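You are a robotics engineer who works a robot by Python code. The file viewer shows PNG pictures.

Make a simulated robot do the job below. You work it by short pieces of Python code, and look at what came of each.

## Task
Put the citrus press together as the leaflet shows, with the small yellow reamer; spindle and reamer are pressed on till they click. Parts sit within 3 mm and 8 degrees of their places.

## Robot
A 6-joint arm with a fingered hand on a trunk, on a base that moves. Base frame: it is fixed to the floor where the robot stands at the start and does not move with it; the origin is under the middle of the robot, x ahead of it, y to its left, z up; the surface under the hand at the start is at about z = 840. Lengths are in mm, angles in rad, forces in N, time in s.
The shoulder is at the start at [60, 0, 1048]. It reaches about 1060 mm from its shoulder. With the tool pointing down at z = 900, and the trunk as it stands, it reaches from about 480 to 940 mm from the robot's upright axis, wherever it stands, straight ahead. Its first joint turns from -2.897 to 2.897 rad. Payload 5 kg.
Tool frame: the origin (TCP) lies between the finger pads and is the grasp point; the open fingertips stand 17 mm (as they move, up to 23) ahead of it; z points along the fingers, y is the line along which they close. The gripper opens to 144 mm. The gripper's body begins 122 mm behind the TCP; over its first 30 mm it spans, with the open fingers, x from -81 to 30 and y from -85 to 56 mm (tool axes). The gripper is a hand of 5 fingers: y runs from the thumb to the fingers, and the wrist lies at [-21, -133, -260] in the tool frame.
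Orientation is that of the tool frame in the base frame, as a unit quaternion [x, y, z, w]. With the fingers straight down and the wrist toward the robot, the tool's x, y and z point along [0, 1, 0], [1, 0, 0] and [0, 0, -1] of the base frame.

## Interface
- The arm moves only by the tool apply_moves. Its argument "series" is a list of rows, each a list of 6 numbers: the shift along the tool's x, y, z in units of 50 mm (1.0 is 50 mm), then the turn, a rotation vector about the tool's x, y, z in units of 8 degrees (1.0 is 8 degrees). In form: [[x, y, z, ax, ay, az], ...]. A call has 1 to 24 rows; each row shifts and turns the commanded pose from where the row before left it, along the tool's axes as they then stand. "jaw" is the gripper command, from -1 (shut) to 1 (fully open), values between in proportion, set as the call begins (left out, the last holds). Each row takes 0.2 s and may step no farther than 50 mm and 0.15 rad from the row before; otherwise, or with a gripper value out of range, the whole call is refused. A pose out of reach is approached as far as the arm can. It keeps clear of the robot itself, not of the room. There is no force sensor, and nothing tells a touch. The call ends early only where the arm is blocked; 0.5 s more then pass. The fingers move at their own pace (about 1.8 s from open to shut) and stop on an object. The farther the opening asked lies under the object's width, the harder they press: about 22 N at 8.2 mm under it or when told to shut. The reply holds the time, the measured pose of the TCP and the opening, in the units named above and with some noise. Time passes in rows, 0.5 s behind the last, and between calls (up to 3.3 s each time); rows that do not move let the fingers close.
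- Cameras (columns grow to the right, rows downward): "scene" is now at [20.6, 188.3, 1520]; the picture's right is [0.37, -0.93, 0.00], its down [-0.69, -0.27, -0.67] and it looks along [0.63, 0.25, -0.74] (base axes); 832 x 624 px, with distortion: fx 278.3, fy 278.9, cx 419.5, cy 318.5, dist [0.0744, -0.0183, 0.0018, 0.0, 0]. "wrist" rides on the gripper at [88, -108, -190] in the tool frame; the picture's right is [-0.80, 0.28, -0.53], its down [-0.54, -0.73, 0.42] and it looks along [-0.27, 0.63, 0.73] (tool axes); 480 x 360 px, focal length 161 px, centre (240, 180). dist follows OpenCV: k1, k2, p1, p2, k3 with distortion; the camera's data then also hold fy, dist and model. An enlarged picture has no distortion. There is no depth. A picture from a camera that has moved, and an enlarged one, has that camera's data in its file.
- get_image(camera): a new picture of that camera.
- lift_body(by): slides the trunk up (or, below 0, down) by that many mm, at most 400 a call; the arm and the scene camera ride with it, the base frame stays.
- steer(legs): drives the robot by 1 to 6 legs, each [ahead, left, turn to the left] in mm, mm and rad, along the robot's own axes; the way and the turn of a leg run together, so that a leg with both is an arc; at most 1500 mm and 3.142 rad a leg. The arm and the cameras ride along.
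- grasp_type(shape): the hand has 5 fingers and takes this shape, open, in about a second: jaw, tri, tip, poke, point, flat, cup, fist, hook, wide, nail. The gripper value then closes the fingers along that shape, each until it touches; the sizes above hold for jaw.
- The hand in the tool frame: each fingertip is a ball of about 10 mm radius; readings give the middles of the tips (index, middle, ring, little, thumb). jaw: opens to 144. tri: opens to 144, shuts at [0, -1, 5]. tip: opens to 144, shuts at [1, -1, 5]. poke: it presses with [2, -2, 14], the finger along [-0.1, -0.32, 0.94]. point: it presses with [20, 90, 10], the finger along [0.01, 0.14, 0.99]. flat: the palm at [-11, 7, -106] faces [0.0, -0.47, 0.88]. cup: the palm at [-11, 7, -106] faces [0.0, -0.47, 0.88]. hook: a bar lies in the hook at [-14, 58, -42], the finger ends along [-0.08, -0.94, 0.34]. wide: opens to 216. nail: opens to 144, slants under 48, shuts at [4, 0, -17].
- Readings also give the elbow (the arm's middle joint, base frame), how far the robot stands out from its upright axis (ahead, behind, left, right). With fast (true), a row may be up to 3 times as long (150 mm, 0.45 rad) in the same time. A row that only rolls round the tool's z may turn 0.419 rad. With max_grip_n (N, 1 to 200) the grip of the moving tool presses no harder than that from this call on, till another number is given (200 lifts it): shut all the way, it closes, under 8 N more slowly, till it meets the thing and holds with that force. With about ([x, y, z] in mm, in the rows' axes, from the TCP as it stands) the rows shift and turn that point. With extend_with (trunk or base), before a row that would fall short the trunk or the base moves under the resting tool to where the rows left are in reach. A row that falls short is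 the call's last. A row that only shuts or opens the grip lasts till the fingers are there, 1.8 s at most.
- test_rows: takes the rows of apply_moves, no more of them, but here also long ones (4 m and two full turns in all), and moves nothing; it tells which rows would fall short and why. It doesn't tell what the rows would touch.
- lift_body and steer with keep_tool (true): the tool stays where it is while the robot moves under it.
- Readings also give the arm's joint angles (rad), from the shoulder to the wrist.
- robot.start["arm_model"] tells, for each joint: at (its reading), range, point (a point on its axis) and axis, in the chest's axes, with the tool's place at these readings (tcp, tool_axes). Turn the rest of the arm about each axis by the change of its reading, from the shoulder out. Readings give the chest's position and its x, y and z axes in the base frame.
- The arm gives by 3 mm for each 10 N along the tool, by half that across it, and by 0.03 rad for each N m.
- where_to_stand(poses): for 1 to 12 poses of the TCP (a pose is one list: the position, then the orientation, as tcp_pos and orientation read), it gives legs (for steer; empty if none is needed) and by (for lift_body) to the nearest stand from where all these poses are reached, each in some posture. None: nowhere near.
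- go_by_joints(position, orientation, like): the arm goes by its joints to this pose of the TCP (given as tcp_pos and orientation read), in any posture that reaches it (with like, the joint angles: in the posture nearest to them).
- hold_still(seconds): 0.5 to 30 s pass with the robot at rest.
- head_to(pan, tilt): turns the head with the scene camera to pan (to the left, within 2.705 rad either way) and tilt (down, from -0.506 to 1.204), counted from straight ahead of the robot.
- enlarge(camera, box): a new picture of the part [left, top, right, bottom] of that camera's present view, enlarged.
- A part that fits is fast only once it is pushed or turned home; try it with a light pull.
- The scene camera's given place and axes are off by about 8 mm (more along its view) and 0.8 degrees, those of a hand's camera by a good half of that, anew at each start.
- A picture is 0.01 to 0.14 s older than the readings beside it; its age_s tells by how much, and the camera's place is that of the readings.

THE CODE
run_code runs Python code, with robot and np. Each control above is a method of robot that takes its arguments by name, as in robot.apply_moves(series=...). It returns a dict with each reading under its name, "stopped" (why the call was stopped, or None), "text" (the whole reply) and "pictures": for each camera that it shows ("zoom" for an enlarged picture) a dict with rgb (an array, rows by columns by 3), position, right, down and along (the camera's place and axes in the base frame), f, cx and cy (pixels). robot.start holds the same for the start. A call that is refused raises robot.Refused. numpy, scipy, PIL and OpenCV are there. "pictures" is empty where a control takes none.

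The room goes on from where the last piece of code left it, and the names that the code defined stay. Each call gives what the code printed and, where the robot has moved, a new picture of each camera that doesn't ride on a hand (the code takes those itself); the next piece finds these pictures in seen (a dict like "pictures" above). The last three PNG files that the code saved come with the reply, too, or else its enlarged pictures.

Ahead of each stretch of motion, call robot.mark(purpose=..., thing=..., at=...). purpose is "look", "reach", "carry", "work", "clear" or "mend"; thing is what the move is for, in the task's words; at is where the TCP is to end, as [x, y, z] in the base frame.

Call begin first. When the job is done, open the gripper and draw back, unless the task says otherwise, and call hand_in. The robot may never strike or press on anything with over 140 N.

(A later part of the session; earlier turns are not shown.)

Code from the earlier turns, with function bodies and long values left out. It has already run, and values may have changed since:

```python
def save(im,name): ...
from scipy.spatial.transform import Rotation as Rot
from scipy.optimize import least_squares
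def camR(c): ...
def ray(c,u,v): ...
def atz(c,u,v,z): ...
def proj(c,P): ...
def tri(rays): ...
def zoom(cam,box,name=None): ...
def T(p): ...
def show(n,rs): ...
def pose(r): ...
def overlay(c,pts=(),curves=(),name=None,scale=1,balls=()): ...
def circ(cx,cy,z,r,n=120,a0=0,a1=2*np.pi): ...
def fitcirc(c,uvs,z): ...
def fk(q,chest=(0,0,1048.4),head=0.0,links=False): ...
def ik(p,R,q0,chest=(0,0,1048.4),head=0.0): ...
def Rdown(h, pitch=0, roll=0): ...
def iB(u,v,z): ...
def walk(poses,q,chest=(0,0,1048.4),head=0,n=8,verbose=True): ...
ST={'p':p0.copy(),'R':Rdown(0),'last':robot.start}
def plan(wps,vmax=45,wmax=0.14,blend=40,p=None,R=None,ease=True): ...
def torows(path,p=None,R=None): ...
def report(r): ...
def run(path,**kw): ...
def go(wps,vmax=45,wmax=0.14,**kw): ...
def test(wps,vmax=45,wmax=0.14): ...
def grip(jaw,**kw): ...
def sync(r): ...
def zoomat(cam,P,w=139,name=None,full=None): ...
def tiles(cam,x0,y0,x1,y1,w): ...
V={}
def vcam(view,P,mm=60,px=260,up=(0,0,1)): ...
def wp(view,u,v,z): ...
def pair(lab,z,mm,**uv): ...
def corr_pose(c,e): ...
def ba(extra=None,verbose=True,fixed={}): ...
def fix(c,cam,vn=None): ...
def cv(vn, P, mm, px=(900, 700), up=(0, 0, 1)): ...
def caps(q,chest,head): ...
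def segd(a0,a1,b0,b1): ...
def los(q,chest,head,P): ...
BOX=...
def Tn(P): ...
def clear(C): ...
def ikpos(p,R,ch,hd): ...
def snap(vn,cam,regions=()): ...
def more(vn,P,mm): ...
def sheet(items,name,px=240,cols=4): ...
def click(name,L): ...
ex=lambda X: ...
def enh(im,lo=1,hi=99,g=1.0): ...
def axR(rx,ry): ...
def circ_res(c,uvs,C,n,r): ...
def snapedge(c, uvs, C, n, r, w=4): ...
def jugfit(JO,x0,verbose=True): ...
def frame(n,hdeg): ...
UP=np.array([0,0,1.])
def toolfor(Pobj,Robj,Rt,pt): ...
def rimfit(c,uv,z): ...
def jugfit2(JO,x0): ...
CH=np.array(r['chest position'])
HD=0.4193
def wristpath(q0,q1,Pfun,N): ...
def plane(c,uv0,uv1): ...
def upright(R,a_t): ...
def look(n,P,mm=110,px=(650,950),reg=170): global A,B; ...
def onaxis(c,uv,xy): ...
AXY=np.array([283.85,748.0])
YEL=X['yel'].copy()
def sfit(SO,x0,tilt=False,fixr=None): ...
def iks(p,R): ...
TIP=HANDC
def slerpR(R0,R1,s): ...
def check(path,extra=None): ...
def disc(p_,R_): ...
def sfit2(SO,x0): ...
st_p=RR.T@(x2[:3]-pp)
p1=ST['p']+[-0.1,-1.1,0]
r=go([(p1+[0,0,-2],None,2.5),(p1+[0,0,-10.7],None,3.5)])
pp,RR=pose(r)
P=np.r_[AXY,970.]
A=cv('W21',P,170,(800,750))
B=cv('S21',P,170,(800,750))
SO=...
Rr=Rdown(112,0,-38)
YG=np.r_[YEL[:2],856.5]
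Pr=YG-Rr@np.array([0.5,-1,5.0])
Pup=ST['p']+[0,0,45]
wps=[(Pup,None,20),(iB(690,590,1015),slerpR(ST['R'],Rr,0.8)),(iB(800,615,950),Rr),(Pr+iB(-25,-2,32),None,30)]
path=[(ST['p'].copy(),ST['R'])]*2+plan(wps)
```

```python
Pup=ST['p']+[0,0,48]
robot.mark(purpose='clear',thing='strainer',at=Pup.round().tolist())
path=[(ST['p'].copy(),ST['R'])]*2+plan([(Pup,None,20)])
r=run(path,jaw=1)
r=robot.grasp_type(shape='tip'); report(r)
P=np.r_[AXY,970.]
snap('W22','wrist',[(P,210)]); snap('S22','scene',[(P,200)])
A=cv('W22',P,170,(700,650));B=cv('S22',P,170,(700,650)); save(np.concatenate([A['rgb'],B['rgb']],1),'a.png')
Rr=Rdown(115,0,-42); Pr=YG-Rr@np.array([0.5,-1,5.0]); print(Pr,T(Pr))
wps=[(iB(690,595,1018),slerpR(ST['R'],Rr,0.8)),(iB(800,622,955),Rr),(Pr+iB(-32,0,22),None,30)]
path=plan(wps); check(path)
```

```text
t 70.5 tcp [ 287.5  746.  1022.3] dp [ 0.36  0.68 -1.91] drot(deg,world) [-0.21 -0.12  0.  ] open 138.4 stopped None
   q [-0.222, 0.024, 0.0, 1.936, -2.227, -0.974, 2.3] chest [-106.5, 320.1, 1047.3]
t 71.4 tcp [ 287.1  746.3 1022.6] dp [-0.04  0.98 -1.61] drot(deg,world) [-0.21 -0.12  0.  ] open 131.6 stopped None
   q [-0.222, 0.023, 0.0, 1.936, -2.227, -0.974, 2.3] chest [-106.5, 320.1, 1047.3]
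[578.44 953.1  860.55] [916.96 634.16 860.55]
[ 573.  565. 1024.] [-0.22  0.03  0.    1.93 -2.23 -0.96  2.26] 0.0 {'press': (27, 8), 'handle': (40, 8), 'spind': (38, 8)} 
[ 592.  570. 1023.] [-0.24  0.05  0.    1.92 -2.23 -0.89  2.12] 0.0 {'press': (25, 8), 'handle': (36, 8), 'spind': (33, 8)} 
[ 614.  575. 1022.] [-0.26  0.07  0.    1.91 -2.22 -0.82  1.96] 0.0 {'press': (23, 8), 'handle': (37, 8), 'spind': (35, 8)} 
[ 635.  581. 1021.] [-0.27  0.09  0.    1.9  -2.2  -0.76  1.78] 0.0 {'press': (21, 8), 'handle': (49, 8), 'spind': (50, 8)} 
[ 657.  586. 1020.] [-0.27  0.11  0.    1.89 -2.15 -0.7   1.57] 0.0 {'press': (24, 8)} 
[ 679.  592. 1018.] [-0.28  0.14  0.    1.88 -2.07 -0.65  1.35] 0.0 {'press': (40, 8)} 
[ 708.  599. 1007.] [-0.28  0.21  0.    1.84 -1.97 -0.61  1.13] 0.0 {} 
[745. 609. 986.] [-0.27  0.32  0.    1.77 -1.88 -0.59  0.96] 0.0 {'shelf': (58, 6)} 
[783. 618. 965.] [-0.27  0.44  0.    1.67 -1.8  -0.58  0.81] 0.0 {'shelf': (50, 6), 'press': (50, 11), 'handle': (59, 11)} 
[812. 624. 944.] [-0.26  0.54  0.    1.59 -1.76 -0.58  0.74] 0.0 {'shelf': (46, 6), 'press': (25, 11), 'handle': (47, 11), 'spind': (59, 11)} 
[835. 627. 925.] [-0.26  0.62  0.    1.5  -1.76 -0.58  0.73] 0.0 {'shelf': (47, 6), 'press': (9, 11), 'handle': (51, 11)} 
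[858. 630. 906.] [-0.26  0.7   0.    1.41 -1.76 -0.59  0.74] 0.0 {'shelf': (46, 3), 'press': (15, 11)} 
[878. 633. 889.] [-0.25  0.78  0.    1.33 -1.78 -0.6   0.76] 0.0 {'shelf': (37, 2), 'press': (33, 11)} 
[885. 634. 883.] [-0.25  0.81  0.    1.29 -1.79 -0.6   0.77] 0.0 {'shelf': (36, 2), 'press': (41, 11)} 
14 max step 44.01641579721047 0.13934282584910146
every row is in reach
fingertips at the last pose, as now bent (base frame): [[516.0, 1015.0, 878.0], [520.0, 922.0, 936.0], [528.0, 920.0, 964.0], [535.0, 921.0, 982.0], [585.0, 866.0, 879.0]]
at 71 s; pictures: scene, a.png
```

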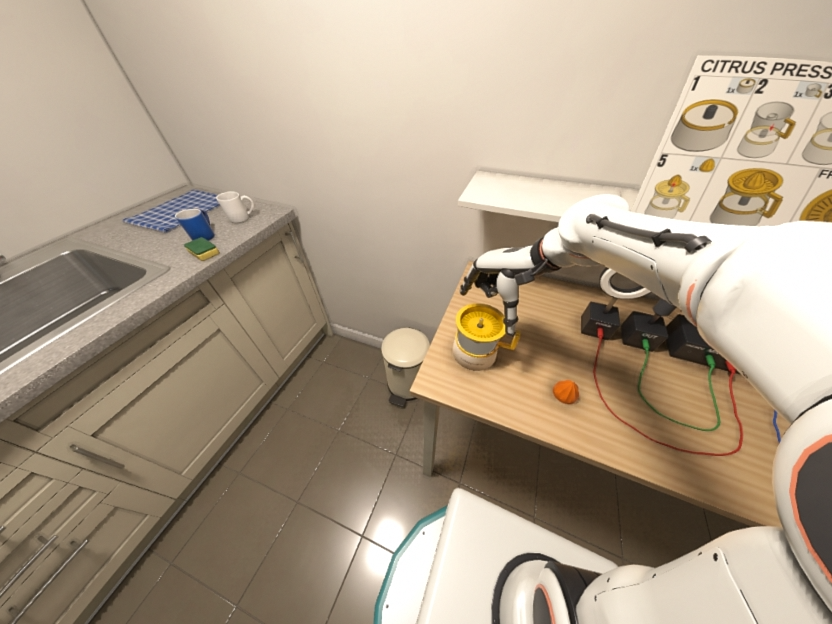

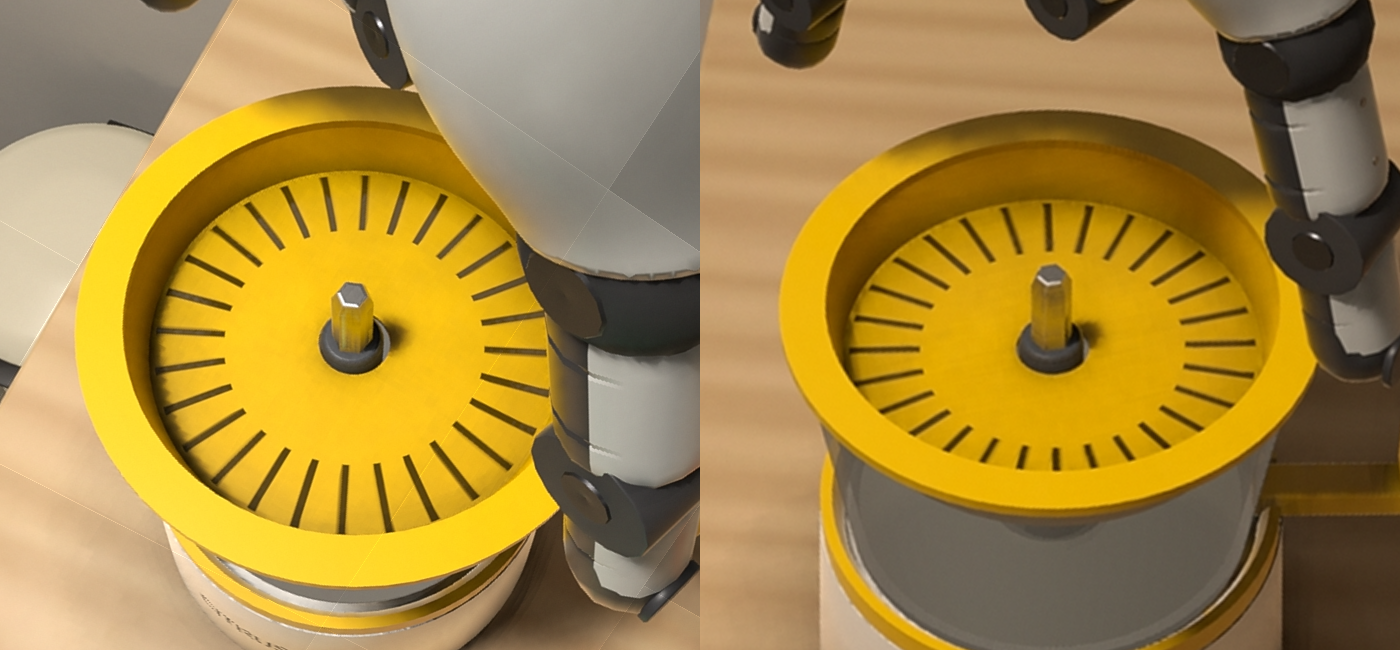

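```python
wps=[(iB(690,590,1020),slerpR(ST['R'],Rr,0.8)),(iB(835,612,948),Rr),(Pr+iB(-30,0,22),None,30)]
path=plan(wps); 
q=np.array(ST['last']['joint angles']); m={}
for p_,R_ in path:
    q,e=ik(p_,R_,q,CH,HD)
    for k,v in clear(caps(q,CH,HD)).items(): m[k]=min(m.get(k,(99,0)),v)
print(m); assert min(v[0] for v in m.values())>=15
robot.mark(purpose='reach',thing='small yellow reamer',at=Pr.round().tolist())
r=run(path,jaw=0.1); print(r['fingertips'])
pp,RR=pose(r)
snap('W23','wrist',[(YG+[0,0,10],160)]); snap('S23','scene',[(YG+[0,0,10],160),(pp+[0,0,150]-RR[:,1]*100,300)])
tips=np.array(r['fingertips'])@RR.T+pp
A=cv('W23',YG+[0,0,10],140,(700,600));B=cv('S23',YG+[0,0,10],140,(700,600))
im=[overlay(c,[YEL],curves=[circ(YEL[0],YEL[1],840.3,23.5),circ(YEL[0],YEL[1],849.3,23.5)],balls=[(tips[0],10),(tips[4],10)]) for c in (A,B)]
save(np.concatenate([np.array(i) for i in im],1),'a.png')
save(cv('S23',pp+[0,0,150]-RR[:,1]*100,520,(900,750))['rgb'],'b.png')
```

```text
{'press': (21, 11), 'handle': (36, 8), 'spind': (34, 8), 'shelf': (31, 6)}
t 75.5 tcp [549.1 942.6 880.7] dp [-1.95  1.74 -1.85] drot(deg,world) [-0.09 -0.05  0.08] open 79.9 stopped None
   q [-0.253, 0.815, 0.0, 1.285, -1.787, -0.6, 0.77] chest [-106.1, 320.9, 1048.4]
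[[0.4, 50.0, 5.6], [-12.9, -5.0, -66.5], [-35.3, -9.7, -79.0], [-51.9, -11.7, -87.7], [0.2, -51.9, 4.3]]
at 75 s; pictures: scene, a.png, b.png
```

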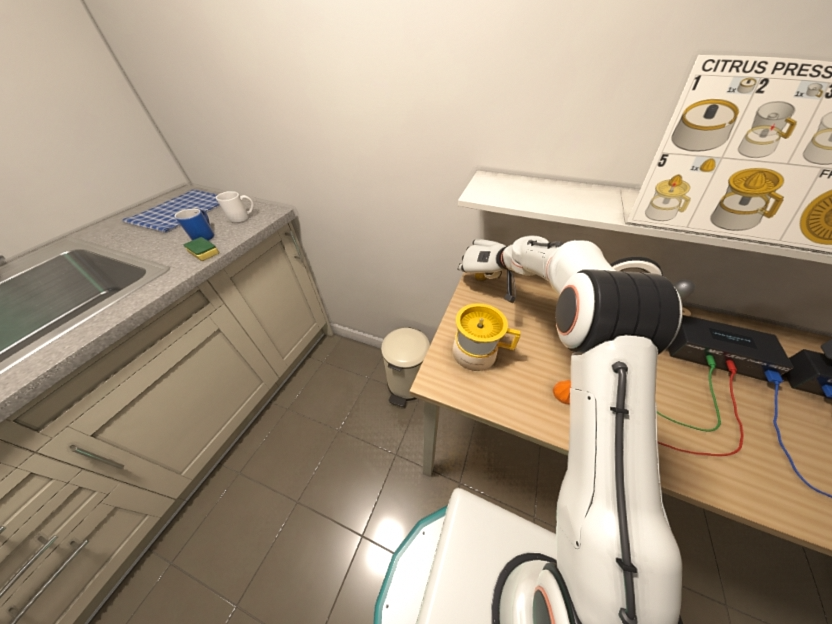

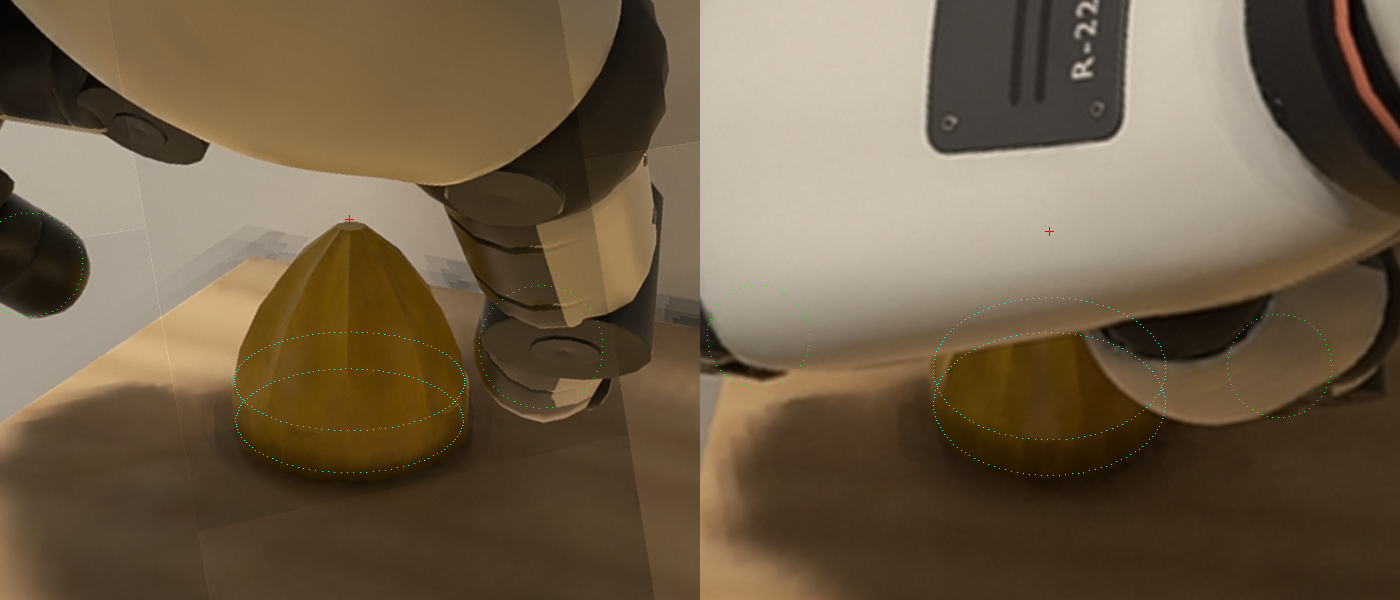

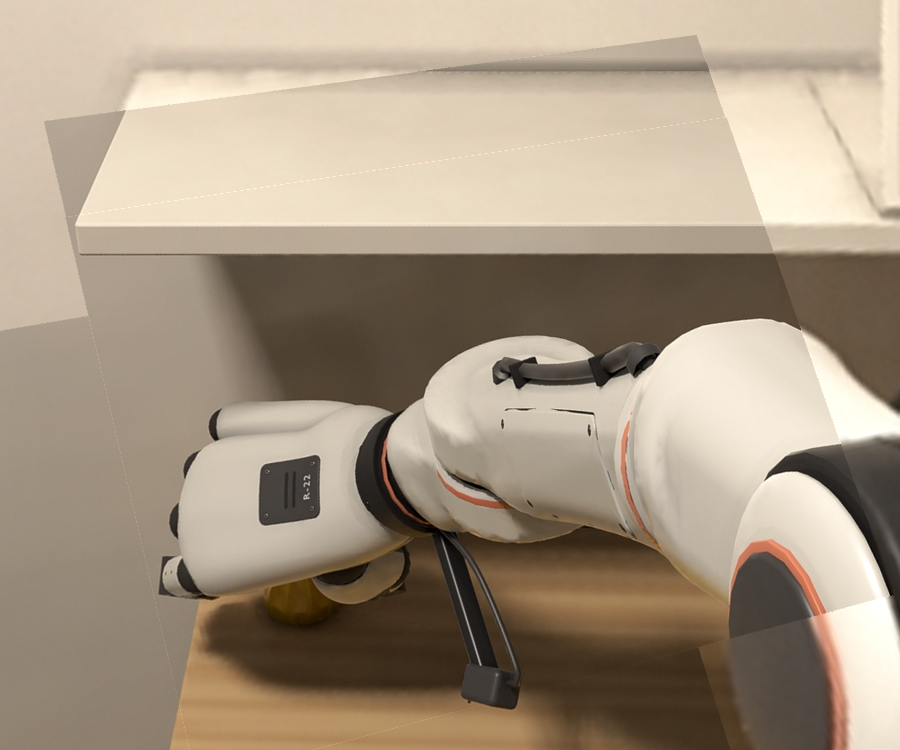

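```python
Pc=Pr+[0.9,-1.4,1.0]
r=go([(Pc,None,13)])
pp,RR=pose(r); print('reamer axis point in tool',RR.T@(YG-pp))
r=grip(-1,max_grip_n=18)
pp,RR=pose(r)
snap('W24','wrist',[(YG+[0,0,5],130)])
tips=np.array(r['fingertips'])@RR.T+pp; print(tips[[0,4]],tips[[0,4]].mean(0)-YG)
A=cv('W24',YG+[0,0,5],110,(900,700)); A['rgb']=enh(A['rgb'])
overlay(A,[YEL],curves=[circ(YEL[0],YEL[1],840.3,23.5),circ(YEL[0],YEL[1],849.3,23.5)],balls=[(tips[0],10),(tips[4],10)],name='a.png')
```

```text
t 76.7 tcp [578.6 952.2 859. ] dp [-0.74  0.5  -2.55] drot(deg,world) [-0.12  0.09  0.07] open 79.9 stopped None
   q [-0.239, 0.927, 0.0, 1.136, -1.836, -0.632, 0.836] chest [-105.9, 321.0, 1048.4]
reamer axis point in tool [-0.72 -0.12  4.  ]
t 79.0 tcp [578.5 951.9 859. ] dp [-0.84  0.2  -2.55] drot(deg,world) [ 0.05 -0.02  0.02] open 37.4 stopped None
   q [-0.239, 0.925, 0.0, 1.14, -1.831, -0.63, 0.829] chest [-106.0, 320.9, 1048.4]
   tips [[0.6, 25.6, 5.5], [-12.6, -5.9, -74.8], [-35.3, -9.4, -85.6], [-50.2, -10.7, -92.2], [0.4, -30.7, 3.7]]
[[570.61 976.47 854.53]
 [593.46 925.01 855.96]] [ 0.47 -2.71 -1.25]
at 79 s; pictures: scene, a.png
```

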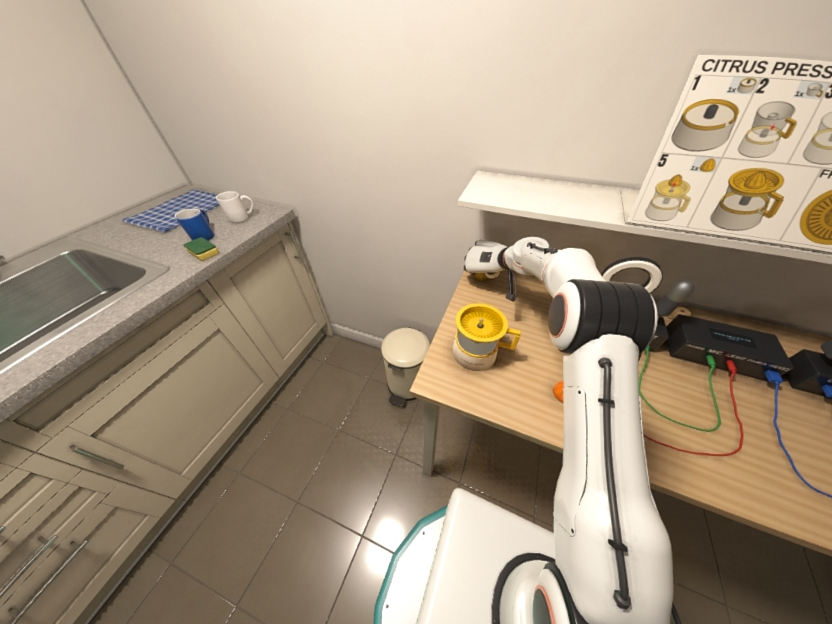

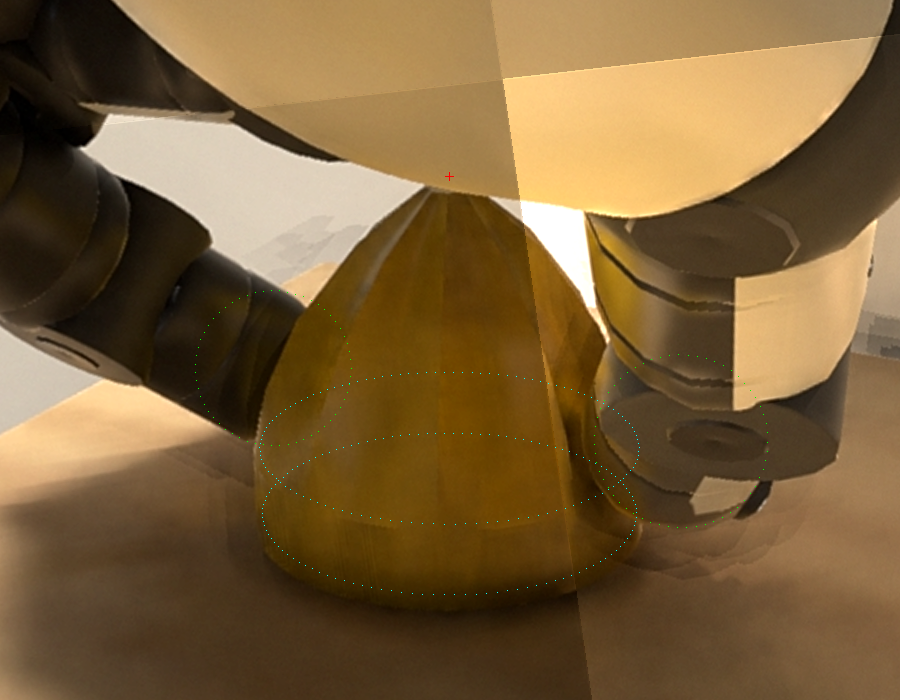

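```python
HANDC=TIP
rb_t=RR.T@(np.r_[YEL[:2],840.0]-pp); rn_t=RR.T@UP; print(rb_t,rn_t)
for h in (115,130,145,160):
    qq=np.array([-0.1,0,0,2.2,-1.6,-1.1,0.6]); s=''
    for z in (1020,985):
        qq,e=ik(np.r_[AXY,z],Rdown(h,0,-42),qq,CH,HD); s+=' | e%.0f los %d %d'%(e,los(qq,CH,HD,[*AXY,z-30]),los(qq,CH,HD,[*AXY,z-15]))
    print(h,qq,s)
Rh=Rdown(150,0,-42); Ph=np.r_[AXY,1002.]-Rh@rb_t; print(Ph)
wps=[(ST['p']+iB(-3,0,14),None,10),(iB(838,612,945),None,32),(iB(700,585,1028),Rdown(125,0,-42),38),(Ph+[0,0,6],Rh,38),(Ph,None,10)]
path=plan(wps)
def ream(p_,R_):
    b=p_+R_@rb_t; c=circ(b[0],b[1],b[2],24,12); return 'REAM',clear([(c[i],c[i+6],0) for i in range(6)])
check(path,ream)
```

```text
[10.18  0.1  16.4 ] [-0.67  0.   -0.74]
115 [-0.3  -0.18  0.    2.38 -1.61 -0.53  0.56]  | e0 los -4 -12 | e0 los -9 -17
130 [-0.17 -0.09  0.    2.29 -1.64 -0.88  0.52]  | e0 los -6 -14 | e0 los -10 -18
145 [-0.09  0.03  0.    2.16 -1.67 -1.2   0.51]  | e0 los -8 -16 | e0 los -13 -19
160 [-0.06  0.17  0.    2.   -1.7  -1.48  0.51]  | e0 los -8 -10 | e0 los -10 -7
[ 282.23  745.   1021.  ]
[917. 633. 865.] [-0.24  0.93  0.    1.13 -1.84 -0.63  0.85] 0.0 {'shelf': (32, 2)} ('REAM', {'wall': (56, 1)})
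[913. 632. 874.] [-0.24  0.9   0.    1.15 -1.85 -0.63  0.85] 0.0 {'shelf': (25, 2)} ('REAM', {})
[897. 628. 891.] [-0.24  0.83  0.    1.24 -1.84 -0.63  0.83] 0.0 {'shelf': (21, 2), 'press': (53, 11)} ('REAM', {})
[874. 622. 912.] [-0.24  0.73  0.    1.35 -1.81 -0.62  0.81] 0.0 {'shelf': (29, 2), 'press': (32, 11)} ('REAM', {})
[851. 615. 933.] [-0.24  0.64  0.    1.45 -1.8  -0.62  0.79] 0.0 {'shelf': (33, 3), 'press': (24, 11)} ('REAM', {})
[823. 609. 953.] [-0.23  0.55  0.    1.54 -1.79 -0.64  0.78] 0.0 {'shelf': (31, 6), 'press': (35, 11)} ('REAM', {})
[792. 603. 973.] [-0.22  0.45  0.    1.64 -1.78 -0.69  0.76] 0.0 {'shelf': (41, 6), 'press': (56, 11)} ('REAM', {})
[760. 597. 992.] [-0.21  0.36  0.    1.73 -1.77 -0.74  0.75] 0.0 {'shelf': (56, 6)} ('REAM', {})
[ 728.  591. 1011.] [-0.2   0.27  0.    1.8  -1.78 -0.8   0.76] 0.0 {} ('REAM', {})
[ 695.  585. 1025.] [-0.18  0.18  0.    1.87 -1.77 -0.88  0.76] 0.0 {} ('REAM', {'press': (50, 1)})
[ 658.  579. 1028.] [-0.15  0.12  0.    1.94 -1.74 -1.01  0.72] 0.0 {'press': (37, 10)} ('REAM', {'press': (30, 1)})
[ 621.  574. 1027.] [-0.11  0.08  0.    2.   -1.72 -1.14  0.68] 0.0 {'press': (32, 8), 'spind': (49, 10)} ('REAM', {'press': (29, 0), 'spind': (36, 1)})
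[ 584.  568. 1027.] [-0.09  0.04  0.    2.04 -1.71 -1.28  0.64] 0.0 {'press': (32, 8), 'handle': (54, 8), 'spind': (29, 10)} ('REAM', {'press': (28, 0), 'handle': (53, 4), 'spind': (19, 1)})
[ 564.  565. 1024.] [-0.07  0.02  0.    2.07 -1.7  -1.35  0.62] 0.0 {'press': (28, 8), 'handle': (48, 8), 'spind': (25, 10)} ('REAM', {'press': (25, 0), 'handle': (48, 4), 'spind': (16, 0)})
[ 562.  565. 1021.] [-0.07  0.02  0.    2.08 -1.7  -1.35  0.61] 0.0 {'press': (26, 8), 'handle': (45, 8), 'spind': (23, 10)} ('REAM', {'press': (23, 0), 'handle': (46, 4), 'spind': (14, 0)})
15 max step 37.73019646794087 0.1177479360207779
every row is in reach
fingertips at the last pose, as now bent (base frame): [[260.0, 761.0, 1015.0], [266.0, 707.0, 1084.0], [274.0, 714.0, 1106.0], [277.0, 719.0, 1124.0], [309.0, 732.0, 1017.0]]
at 79 s; pictures: scene
```

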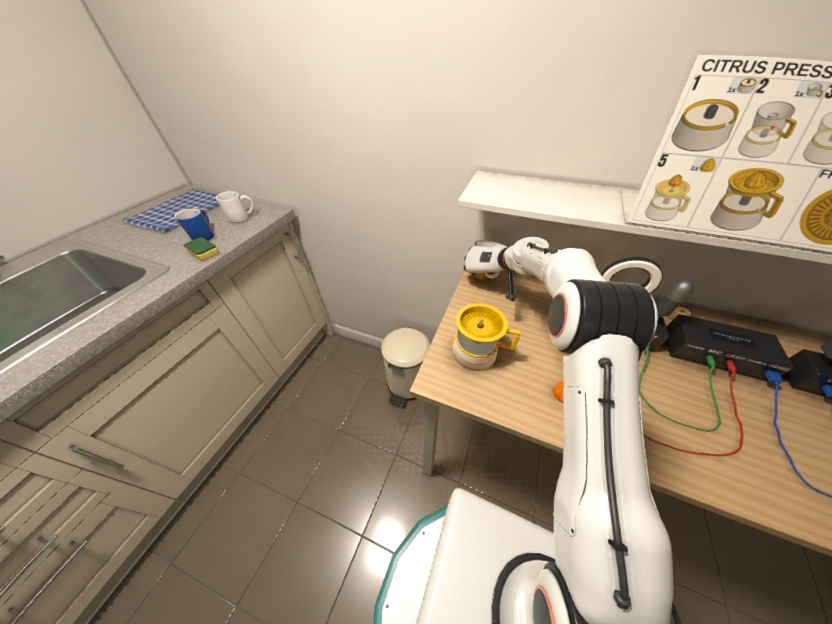

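```python
Rh=Rdown(118,0,-42); Ph=np.r_[AXY,1002.]-Rh@rb_t; print(Ph)
wps=[(ST['p']+iB(-3,0,14),None,10),(iB(838,612,945),None,32),(iB(700,585,1028),Rh,38),(Ph+[0,0,6],Rh,38),(Ph,None,10)]
path=plan(wps); t=robot.test_rows(series=torows(path))['text']; assert t.startswith('every row'),t
robot.mark(purpose='carry',thing='small yellow reamer',at=Ph.round().tolist())
r=run(path); print(r['fingertips'])
pp,RR=pose(r); P=np.r_[AXY,1000.]
snap('W25','wrist',[(P,150)]); snap('S25','scene',[(P,170)])
A=cv('W25',P,90,(750,850));B=cv('S25',P,90,(750,850)); save(enh(A['rgb']),'a.png'); save(enh(B['rgb']),'b.png')
```

```text
[ 280.88  746.31 1021.  ]
t 83.2 tcp [ 280.6  747.  1020.5] dp [-0.28  0.69 -0.5 ] drot(deg,world) [-0.18 -0.07 -0.06] open 36.7 stopped None
   q [-0.272, -0.23, 0.0, 2.33, -1.78, -0.628, 0.759] chest [-107.8, 320.0, 1048.1]
[[0.9, 26.0, 4.5], [-12.0, -3.4, -82.7], [-35.9, -5.4, -93.5], [-52.5, -8.4, -100.6], [0.4, -30.7, 3.7]]
at 83 s; pictures: scene, a.png, b.png
```

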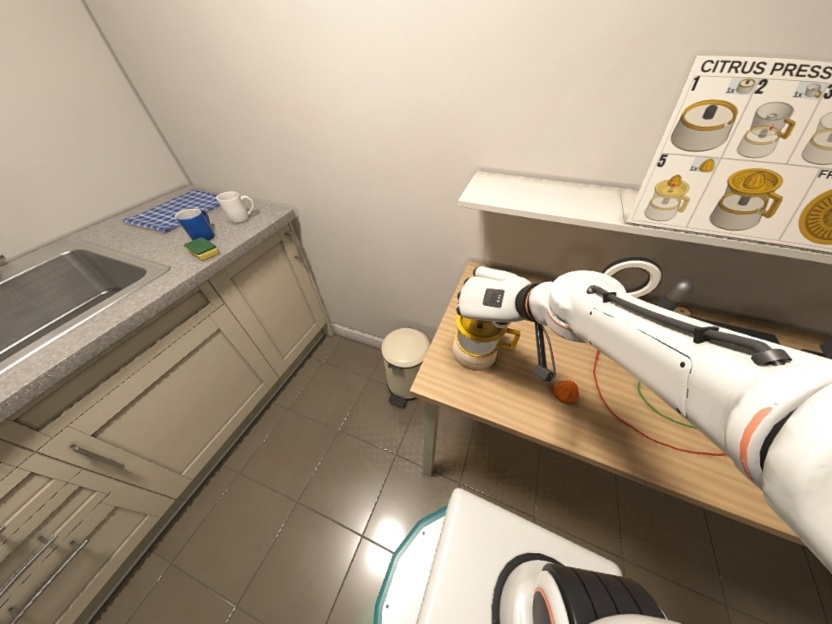

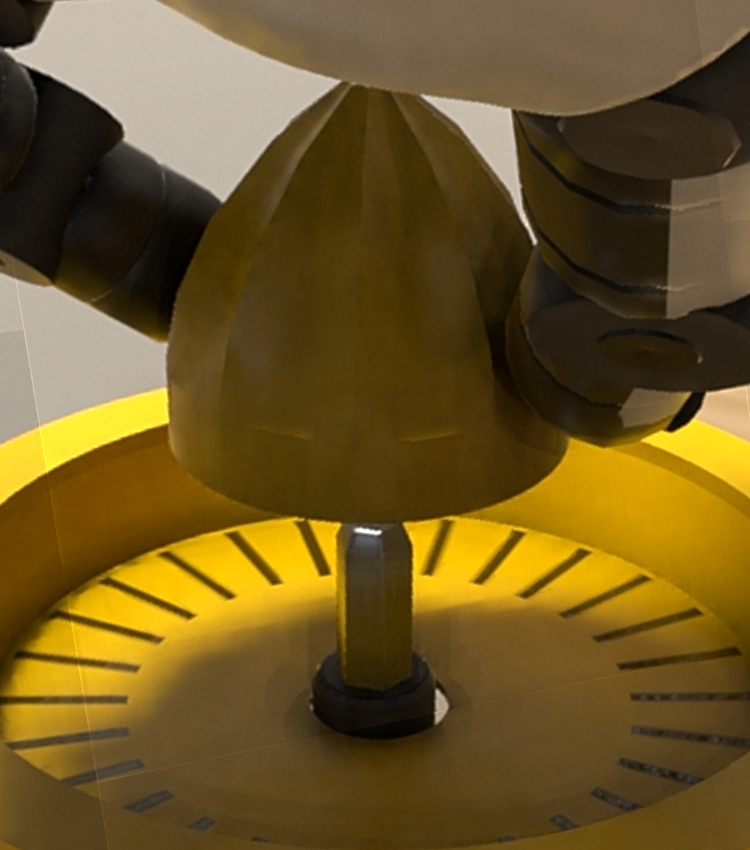

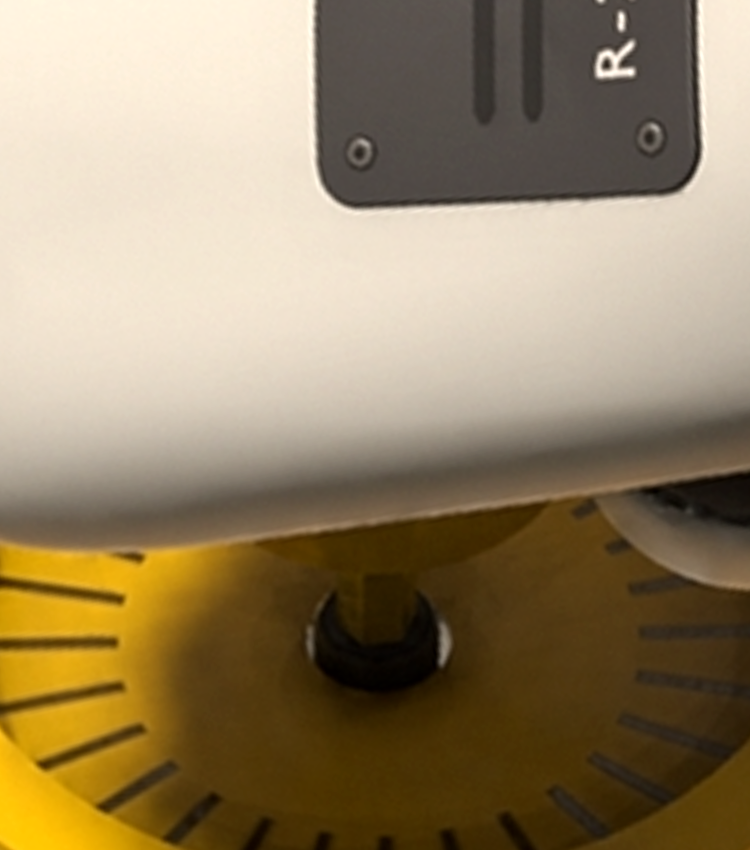

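```python
B=cv('S25',np.r_[AXY,980.],60,(800,500)); 
b=B['rgb'].astype(float); g=np.clip((b-np.array([25,12,0]))/np.array([95,70,40]),0,1)*255; save(g,'b.png')
# same camera-frame crop before and after the lift
def camcrop(vn,Pt,mm,px):
    p_,R_=V[vn]['tool']; return cv(vn,p_+R_@Pt,mm,px,up=R_@rn_t)
Pt=rb_t+rn_t*20
a1=camcrop('W24',Pt,62,(600,600)); a2=camcrop('W25',Pt,62,(600,600))
save(np.concatenate([enh(a1['rgb'],1,80),enh(a2['rgb'],1,80)],1),'a.png')
```

```text
at 83 s; pictures: b.png, a.png
```

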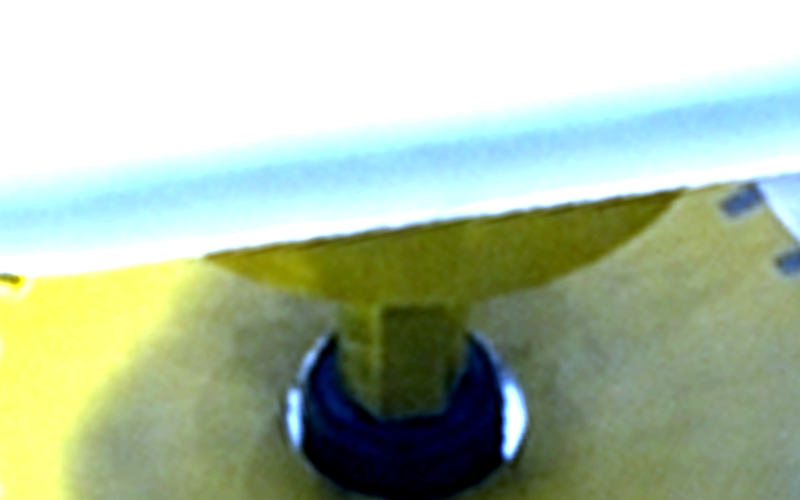

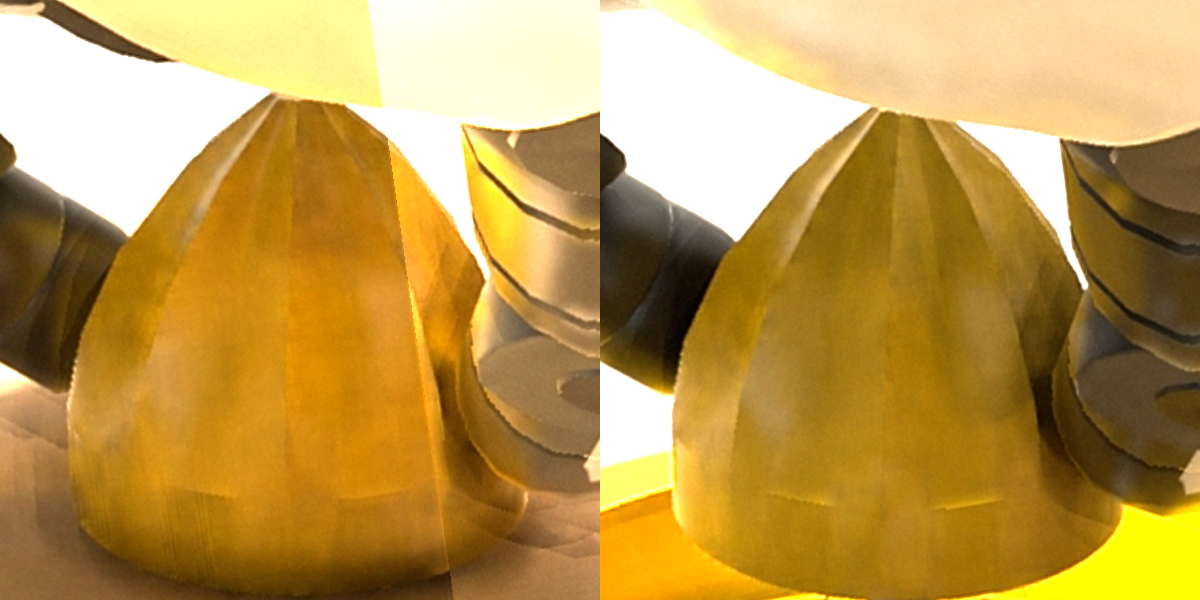

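```python
wa=[(172,452),(200,483),(250,507),(310,519),(430,519),(490,505),(540,481),(564,452)]
sb=[(225,267),(270,286),(330,300),(490,297),(560,276),(620,245),(675,200)]
def f(x,wa,sb):
    n=axR(x[3],x[4])[:,2]; o,d=ray(a2,309,107); tipp=x[:3]+n*43.0
    return np.r_[circ_res(A,wa,x[:3],n,x[5]),circ_res(B,sb,x[:3],n,x[5]),np.cross(tipp-o,d)*0.5,x[3:5]*8,(x[5]-23.5)*2]
x0=np.r_[pp+RR@rb_t,0,0,23.5]
s=least_squares(f,x0,args=(wa,sb),loss='soft_l1',f_scale=.3); n=axR(*s.x[3:5])[:,2]
wa2=snapedge(A,wa,s.x[:3],n,23.5,4); sb2=snapedge(B,sb,s.x[:3],n,23.5,5)
s=least_squares(f,s.x,args=(wa2,sb2),loss='soft_l1',f_scale=.3); xr=s.x; nr=axR(*xr[3:5])[:,2]
print('reamer bottom',xr[:3],'r',xr[5],'tilt',np.degrees(xr[3:5]),'axis',np.round(nr,3).tolist(),np.round(s.fun,1)); print('expected',x0[:3])
sh,e=tri([ray(A,374.5,676),ray(B,402,385)]); print('shoulder',sh,e)
o1,n1=plane(A,(374.5,545),(374.5,680)); o2,n2=plane(B,(403,320),(402,440))
M=np.array([n1,n2,UP]); print('axis at z=975',np.linalg.solve(M,[n1@o1,n2@o2,975]))
print('top by wrist',atz(A,374.5,519,987))
```

```text
reamer bottom [282.89 747.65 999.62] r 23.52620119467219 tilt [0.27 0.77] axis [0.013, -0.005, 1.0] [ 0.4  0.2  0.2  0.1 -0.  -0.1 -0.1  0.1 -0.1 -0.4 -0.2 -0.1  0.   0.1  0.1 -0.1  0.  -0.1  0.   0.1  0.1]
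expected [ 283.59  748.62 1001.5 ]
shoulder [284.   747.96 964.61] [np.float64(0.20095131062749835), np.float64(0.20095131062738714)]
axis at z=975 [283.5 747.5 975. ]
top by wrist [284.01 748.24 987.  ]
at 83 s; pictures: none, as the robot has not moved
```

```python
Rn=Rot.from_rotvec(np.radians([-0.2,-0.7,0])).as_matrix()@ST['R']
p1=ST['p']+[1.0,0.2,0]
robot.mark(purpose='carry',thing='small yellow reamer',at=(p1+[0,0,-35]).round().tolist())
r=go([(p1+[0,0,-6],Rn,5),(p1+[0,0,-24],None,4.5)],jaw=-1,max_grip_n=22); print(r['fingertips'])
pp,RR=pose(r); P=np.r_[AXY,985.]
snap('W26','wrist',[(P,170)]); snap('S26','scene',[(P,170)])
A=cv('W26',P,130,(1000,700));B=cv('S26',P,130,(800,700)); save(enh(A['rgb']),'a.png'); save(enh(B['rgb']),'b.png')
```

```text
t 84.9 tcp [280.6 747.8 997.5] dp [-1.28  1.29  0.5 ] drot(deg,world) [-0.03 -0.02 -0.14] open 35.8 stopped None
   q [-0.281, -0.195, 0.0, 2.365, -1.674, -0.586, 0.609] chest [-107.7, 320.0, 1048.1]
[[0.9, 26.0, 4.5], [-12.0, -3.4, -82.7], [-35.9, -5.4, -93.5], [-52.5, -8.4, -100.6], [-1.0, -29.8, 4.2]]
at 85 s; pictures: scene, a.png, b.png
```

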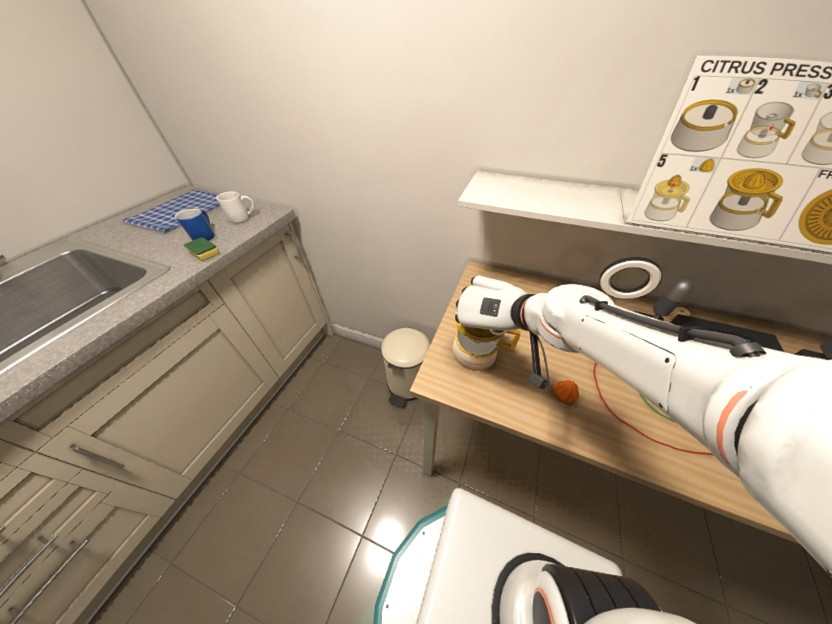

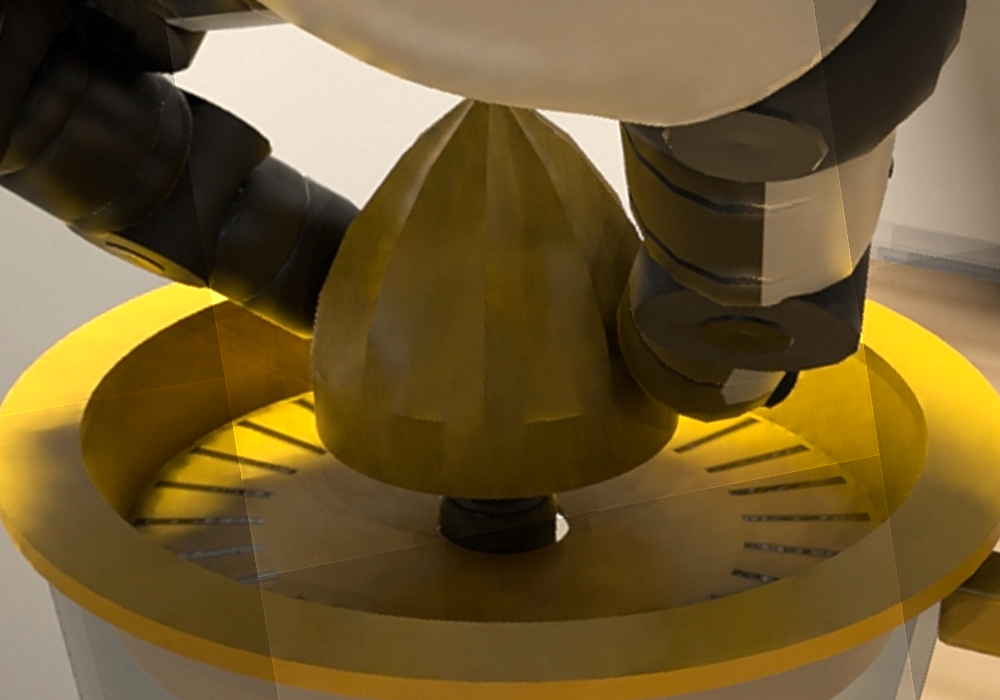

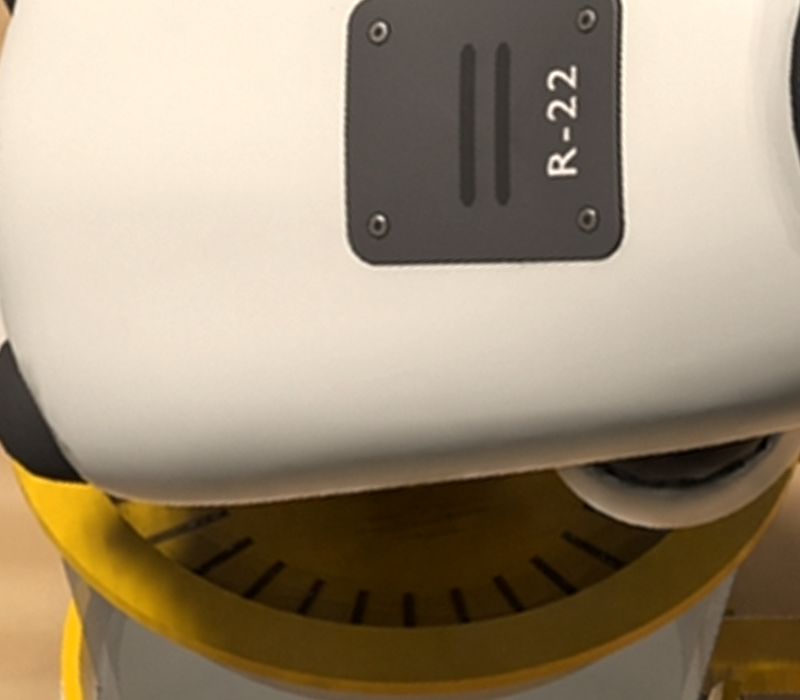

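```python
p1=ST['p']+[0.4,-0.3,-18]
robot.mark(purpose='work',thing='small yellow reamer',at=p1.round().tolist())
r=go([(p1,None,2.5)]); print(r['fingertips'])
pp,RR=pose(r); P=np.r_[AXY,982.]
snap('W27','wrist',[(P,190)])
A=cv('W27',P,140,(1100,750)); save(enh(A['rgb'],1,95,0.8),'a.png')
```

```text
t 87.0 tcp [280.  747.2 982.9] dp [-2.28  0.99  3.9 ] drot(deg,world) [ 0.65 -0.22 -0.14] open 35.9 stopped None
   q [-0.276, -0.175, 0.0, 2.388, -1.58, -0.579, 0.501] chest [-108.2, 319.5, 1048.3]
[[-0.8, 28.0, 4.9], [-12.0, -3.4, -82.7], [-35.9, -5.4, -93.5], [-52.5, -8.4, -100.6], [-2.9, -30.0, 4.5]]
at 87 s; pictures: scene, a.png
```

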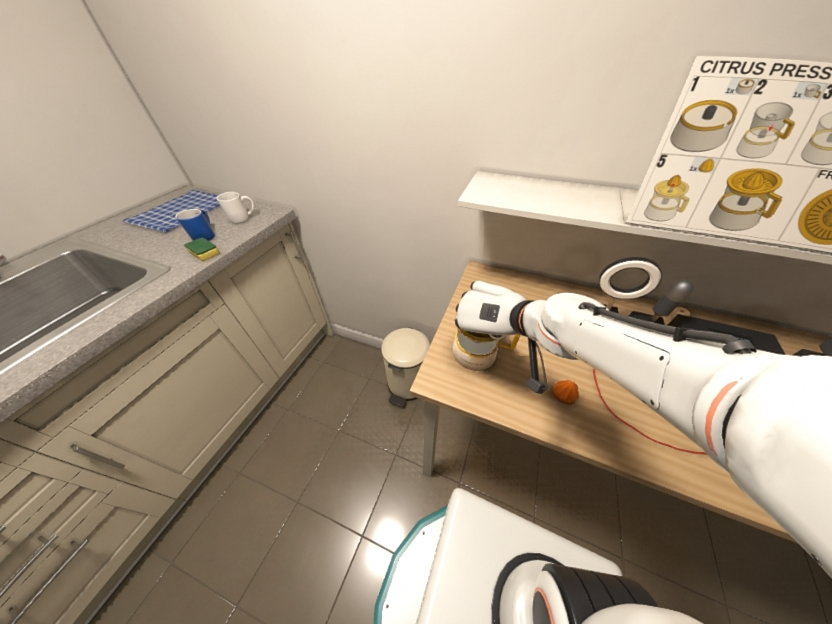

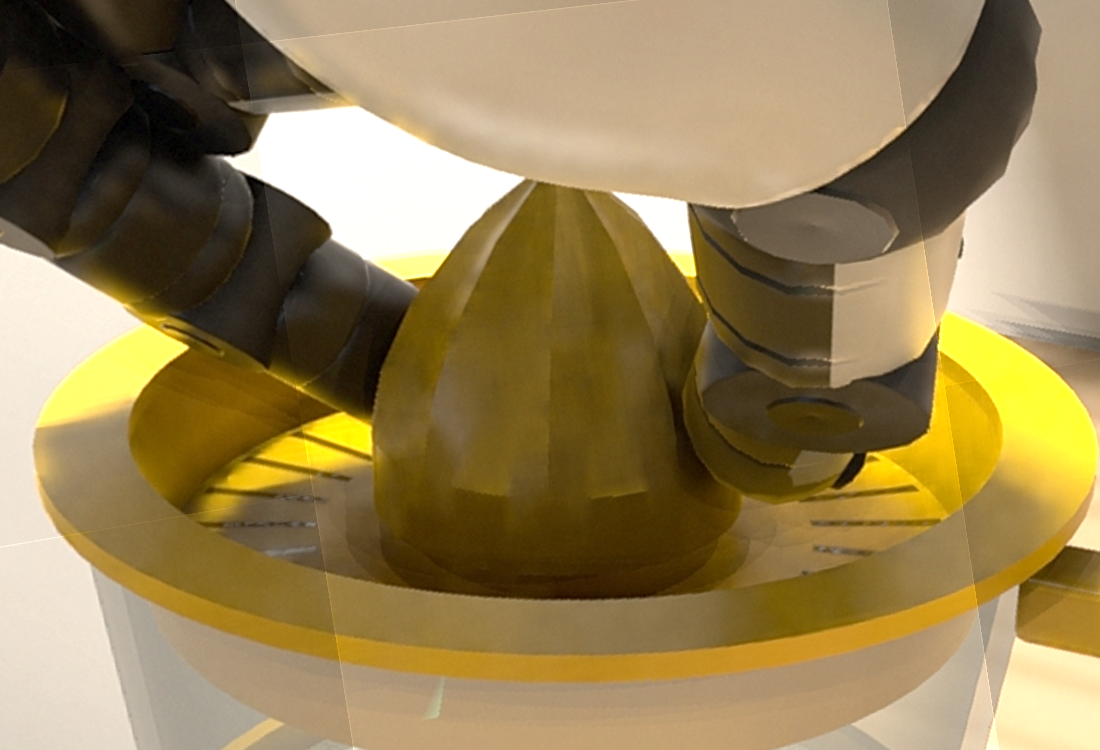

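```python
def oncyl(c,uv,xy,r):
    o,d=ray(c,*uv); a=d[:2]@d[:2]; e=o[:2]-xy; b=e@d[:2]; t=(-b-np.sqrt(b*b-a*(e@e-r*r)))/a; return o+t*d
A25=cv('W25',np.r_[AXY,1000.],90,(750,850)); A26=cv('W26',np.r_[AXY,985.],130,(1000,700))
print('W25 band',oncyl(A25,(305,438),xr[:2],23.5),oncyl(A25,(405,441),xr[:2],23.5),'bottom',oncyl(A25,(368,522),xr[:2],23.5))
print('W26 band',oncyl(A26,(443,421),AXY,23.5),oncyl(A26,(528,422),AXY,23.5),'bottom',oncyl(A26,(497,499),AXY,23.5))
print('W27 band',oncyl(A,(503,495),AXY,23.5),oncyl(A,(592,497),AXY,23.5))
print('flange front top',oncyl(A,(567,654),AXY,65.9),'prev',oncyl(A26,(505,664),AXY,65.9))
a=cv('W27',np.r_[AXY,968.],64,(1000,560)); save(enh(a['rgb'],2,70,0.9),'a.png')
```

```text
W25 band [ 264.39  733.16 1009.49] [ 272.8   726.43 1009.48] bottom [269.35 728.44 999.8 ]
W26 band [265.39 733.45 985.48] [273.21 727.05 985.7 ] bottom [270.07 728.97 975.55]
W27 band [266.38 732.28 975.65] [274.89 726.27 975.44]
flange front top [247.79 692.84 978.83] prev [246.33 693.82 979.79]
at 87 s; pictures: a.png
```

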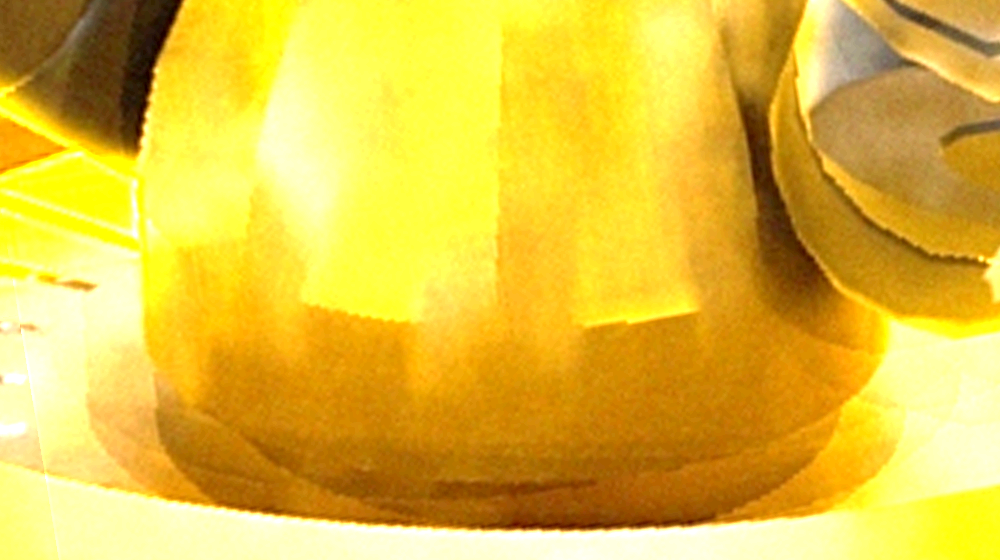

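```python
p1=ST['p']+[0,0,-5]
robot.mark(purpose='work',thing='small yellow reamer',at=p1.round().tolist())
r=go([(p1,None,2)]); print(r['fingertips'])
pp,RR=pose(r); P=np.r_[AXY,982.]
snap('W28','wrist',[(P,190)])
A=cv('W28',P,140,(1100,750)); save(enh(A['rgb'],1,95,0.8),'a.png')
```

```text
t 87.9 tcp [280.4 748.6 983.3] dp [-1.88  2.39  9.3 ] drot(deg,world) [ 0.94 -0.3  -0.15] open 36.2 stopped None
   q [-0.276, -0.173, 0.0, 2.391, -1.56, -0.579, 0.48] chest [-108.4, 318.4, 1048.5]
[[-0.8, 28.0, 4.9], [-12.0, -3.4, -82.7], [-35.9, -5.4, -93.5], [-52.5, -8.4, -100.6], [-1.8, -31.4, 4.0]]
at 88 s; pictures: scene, a.png
```

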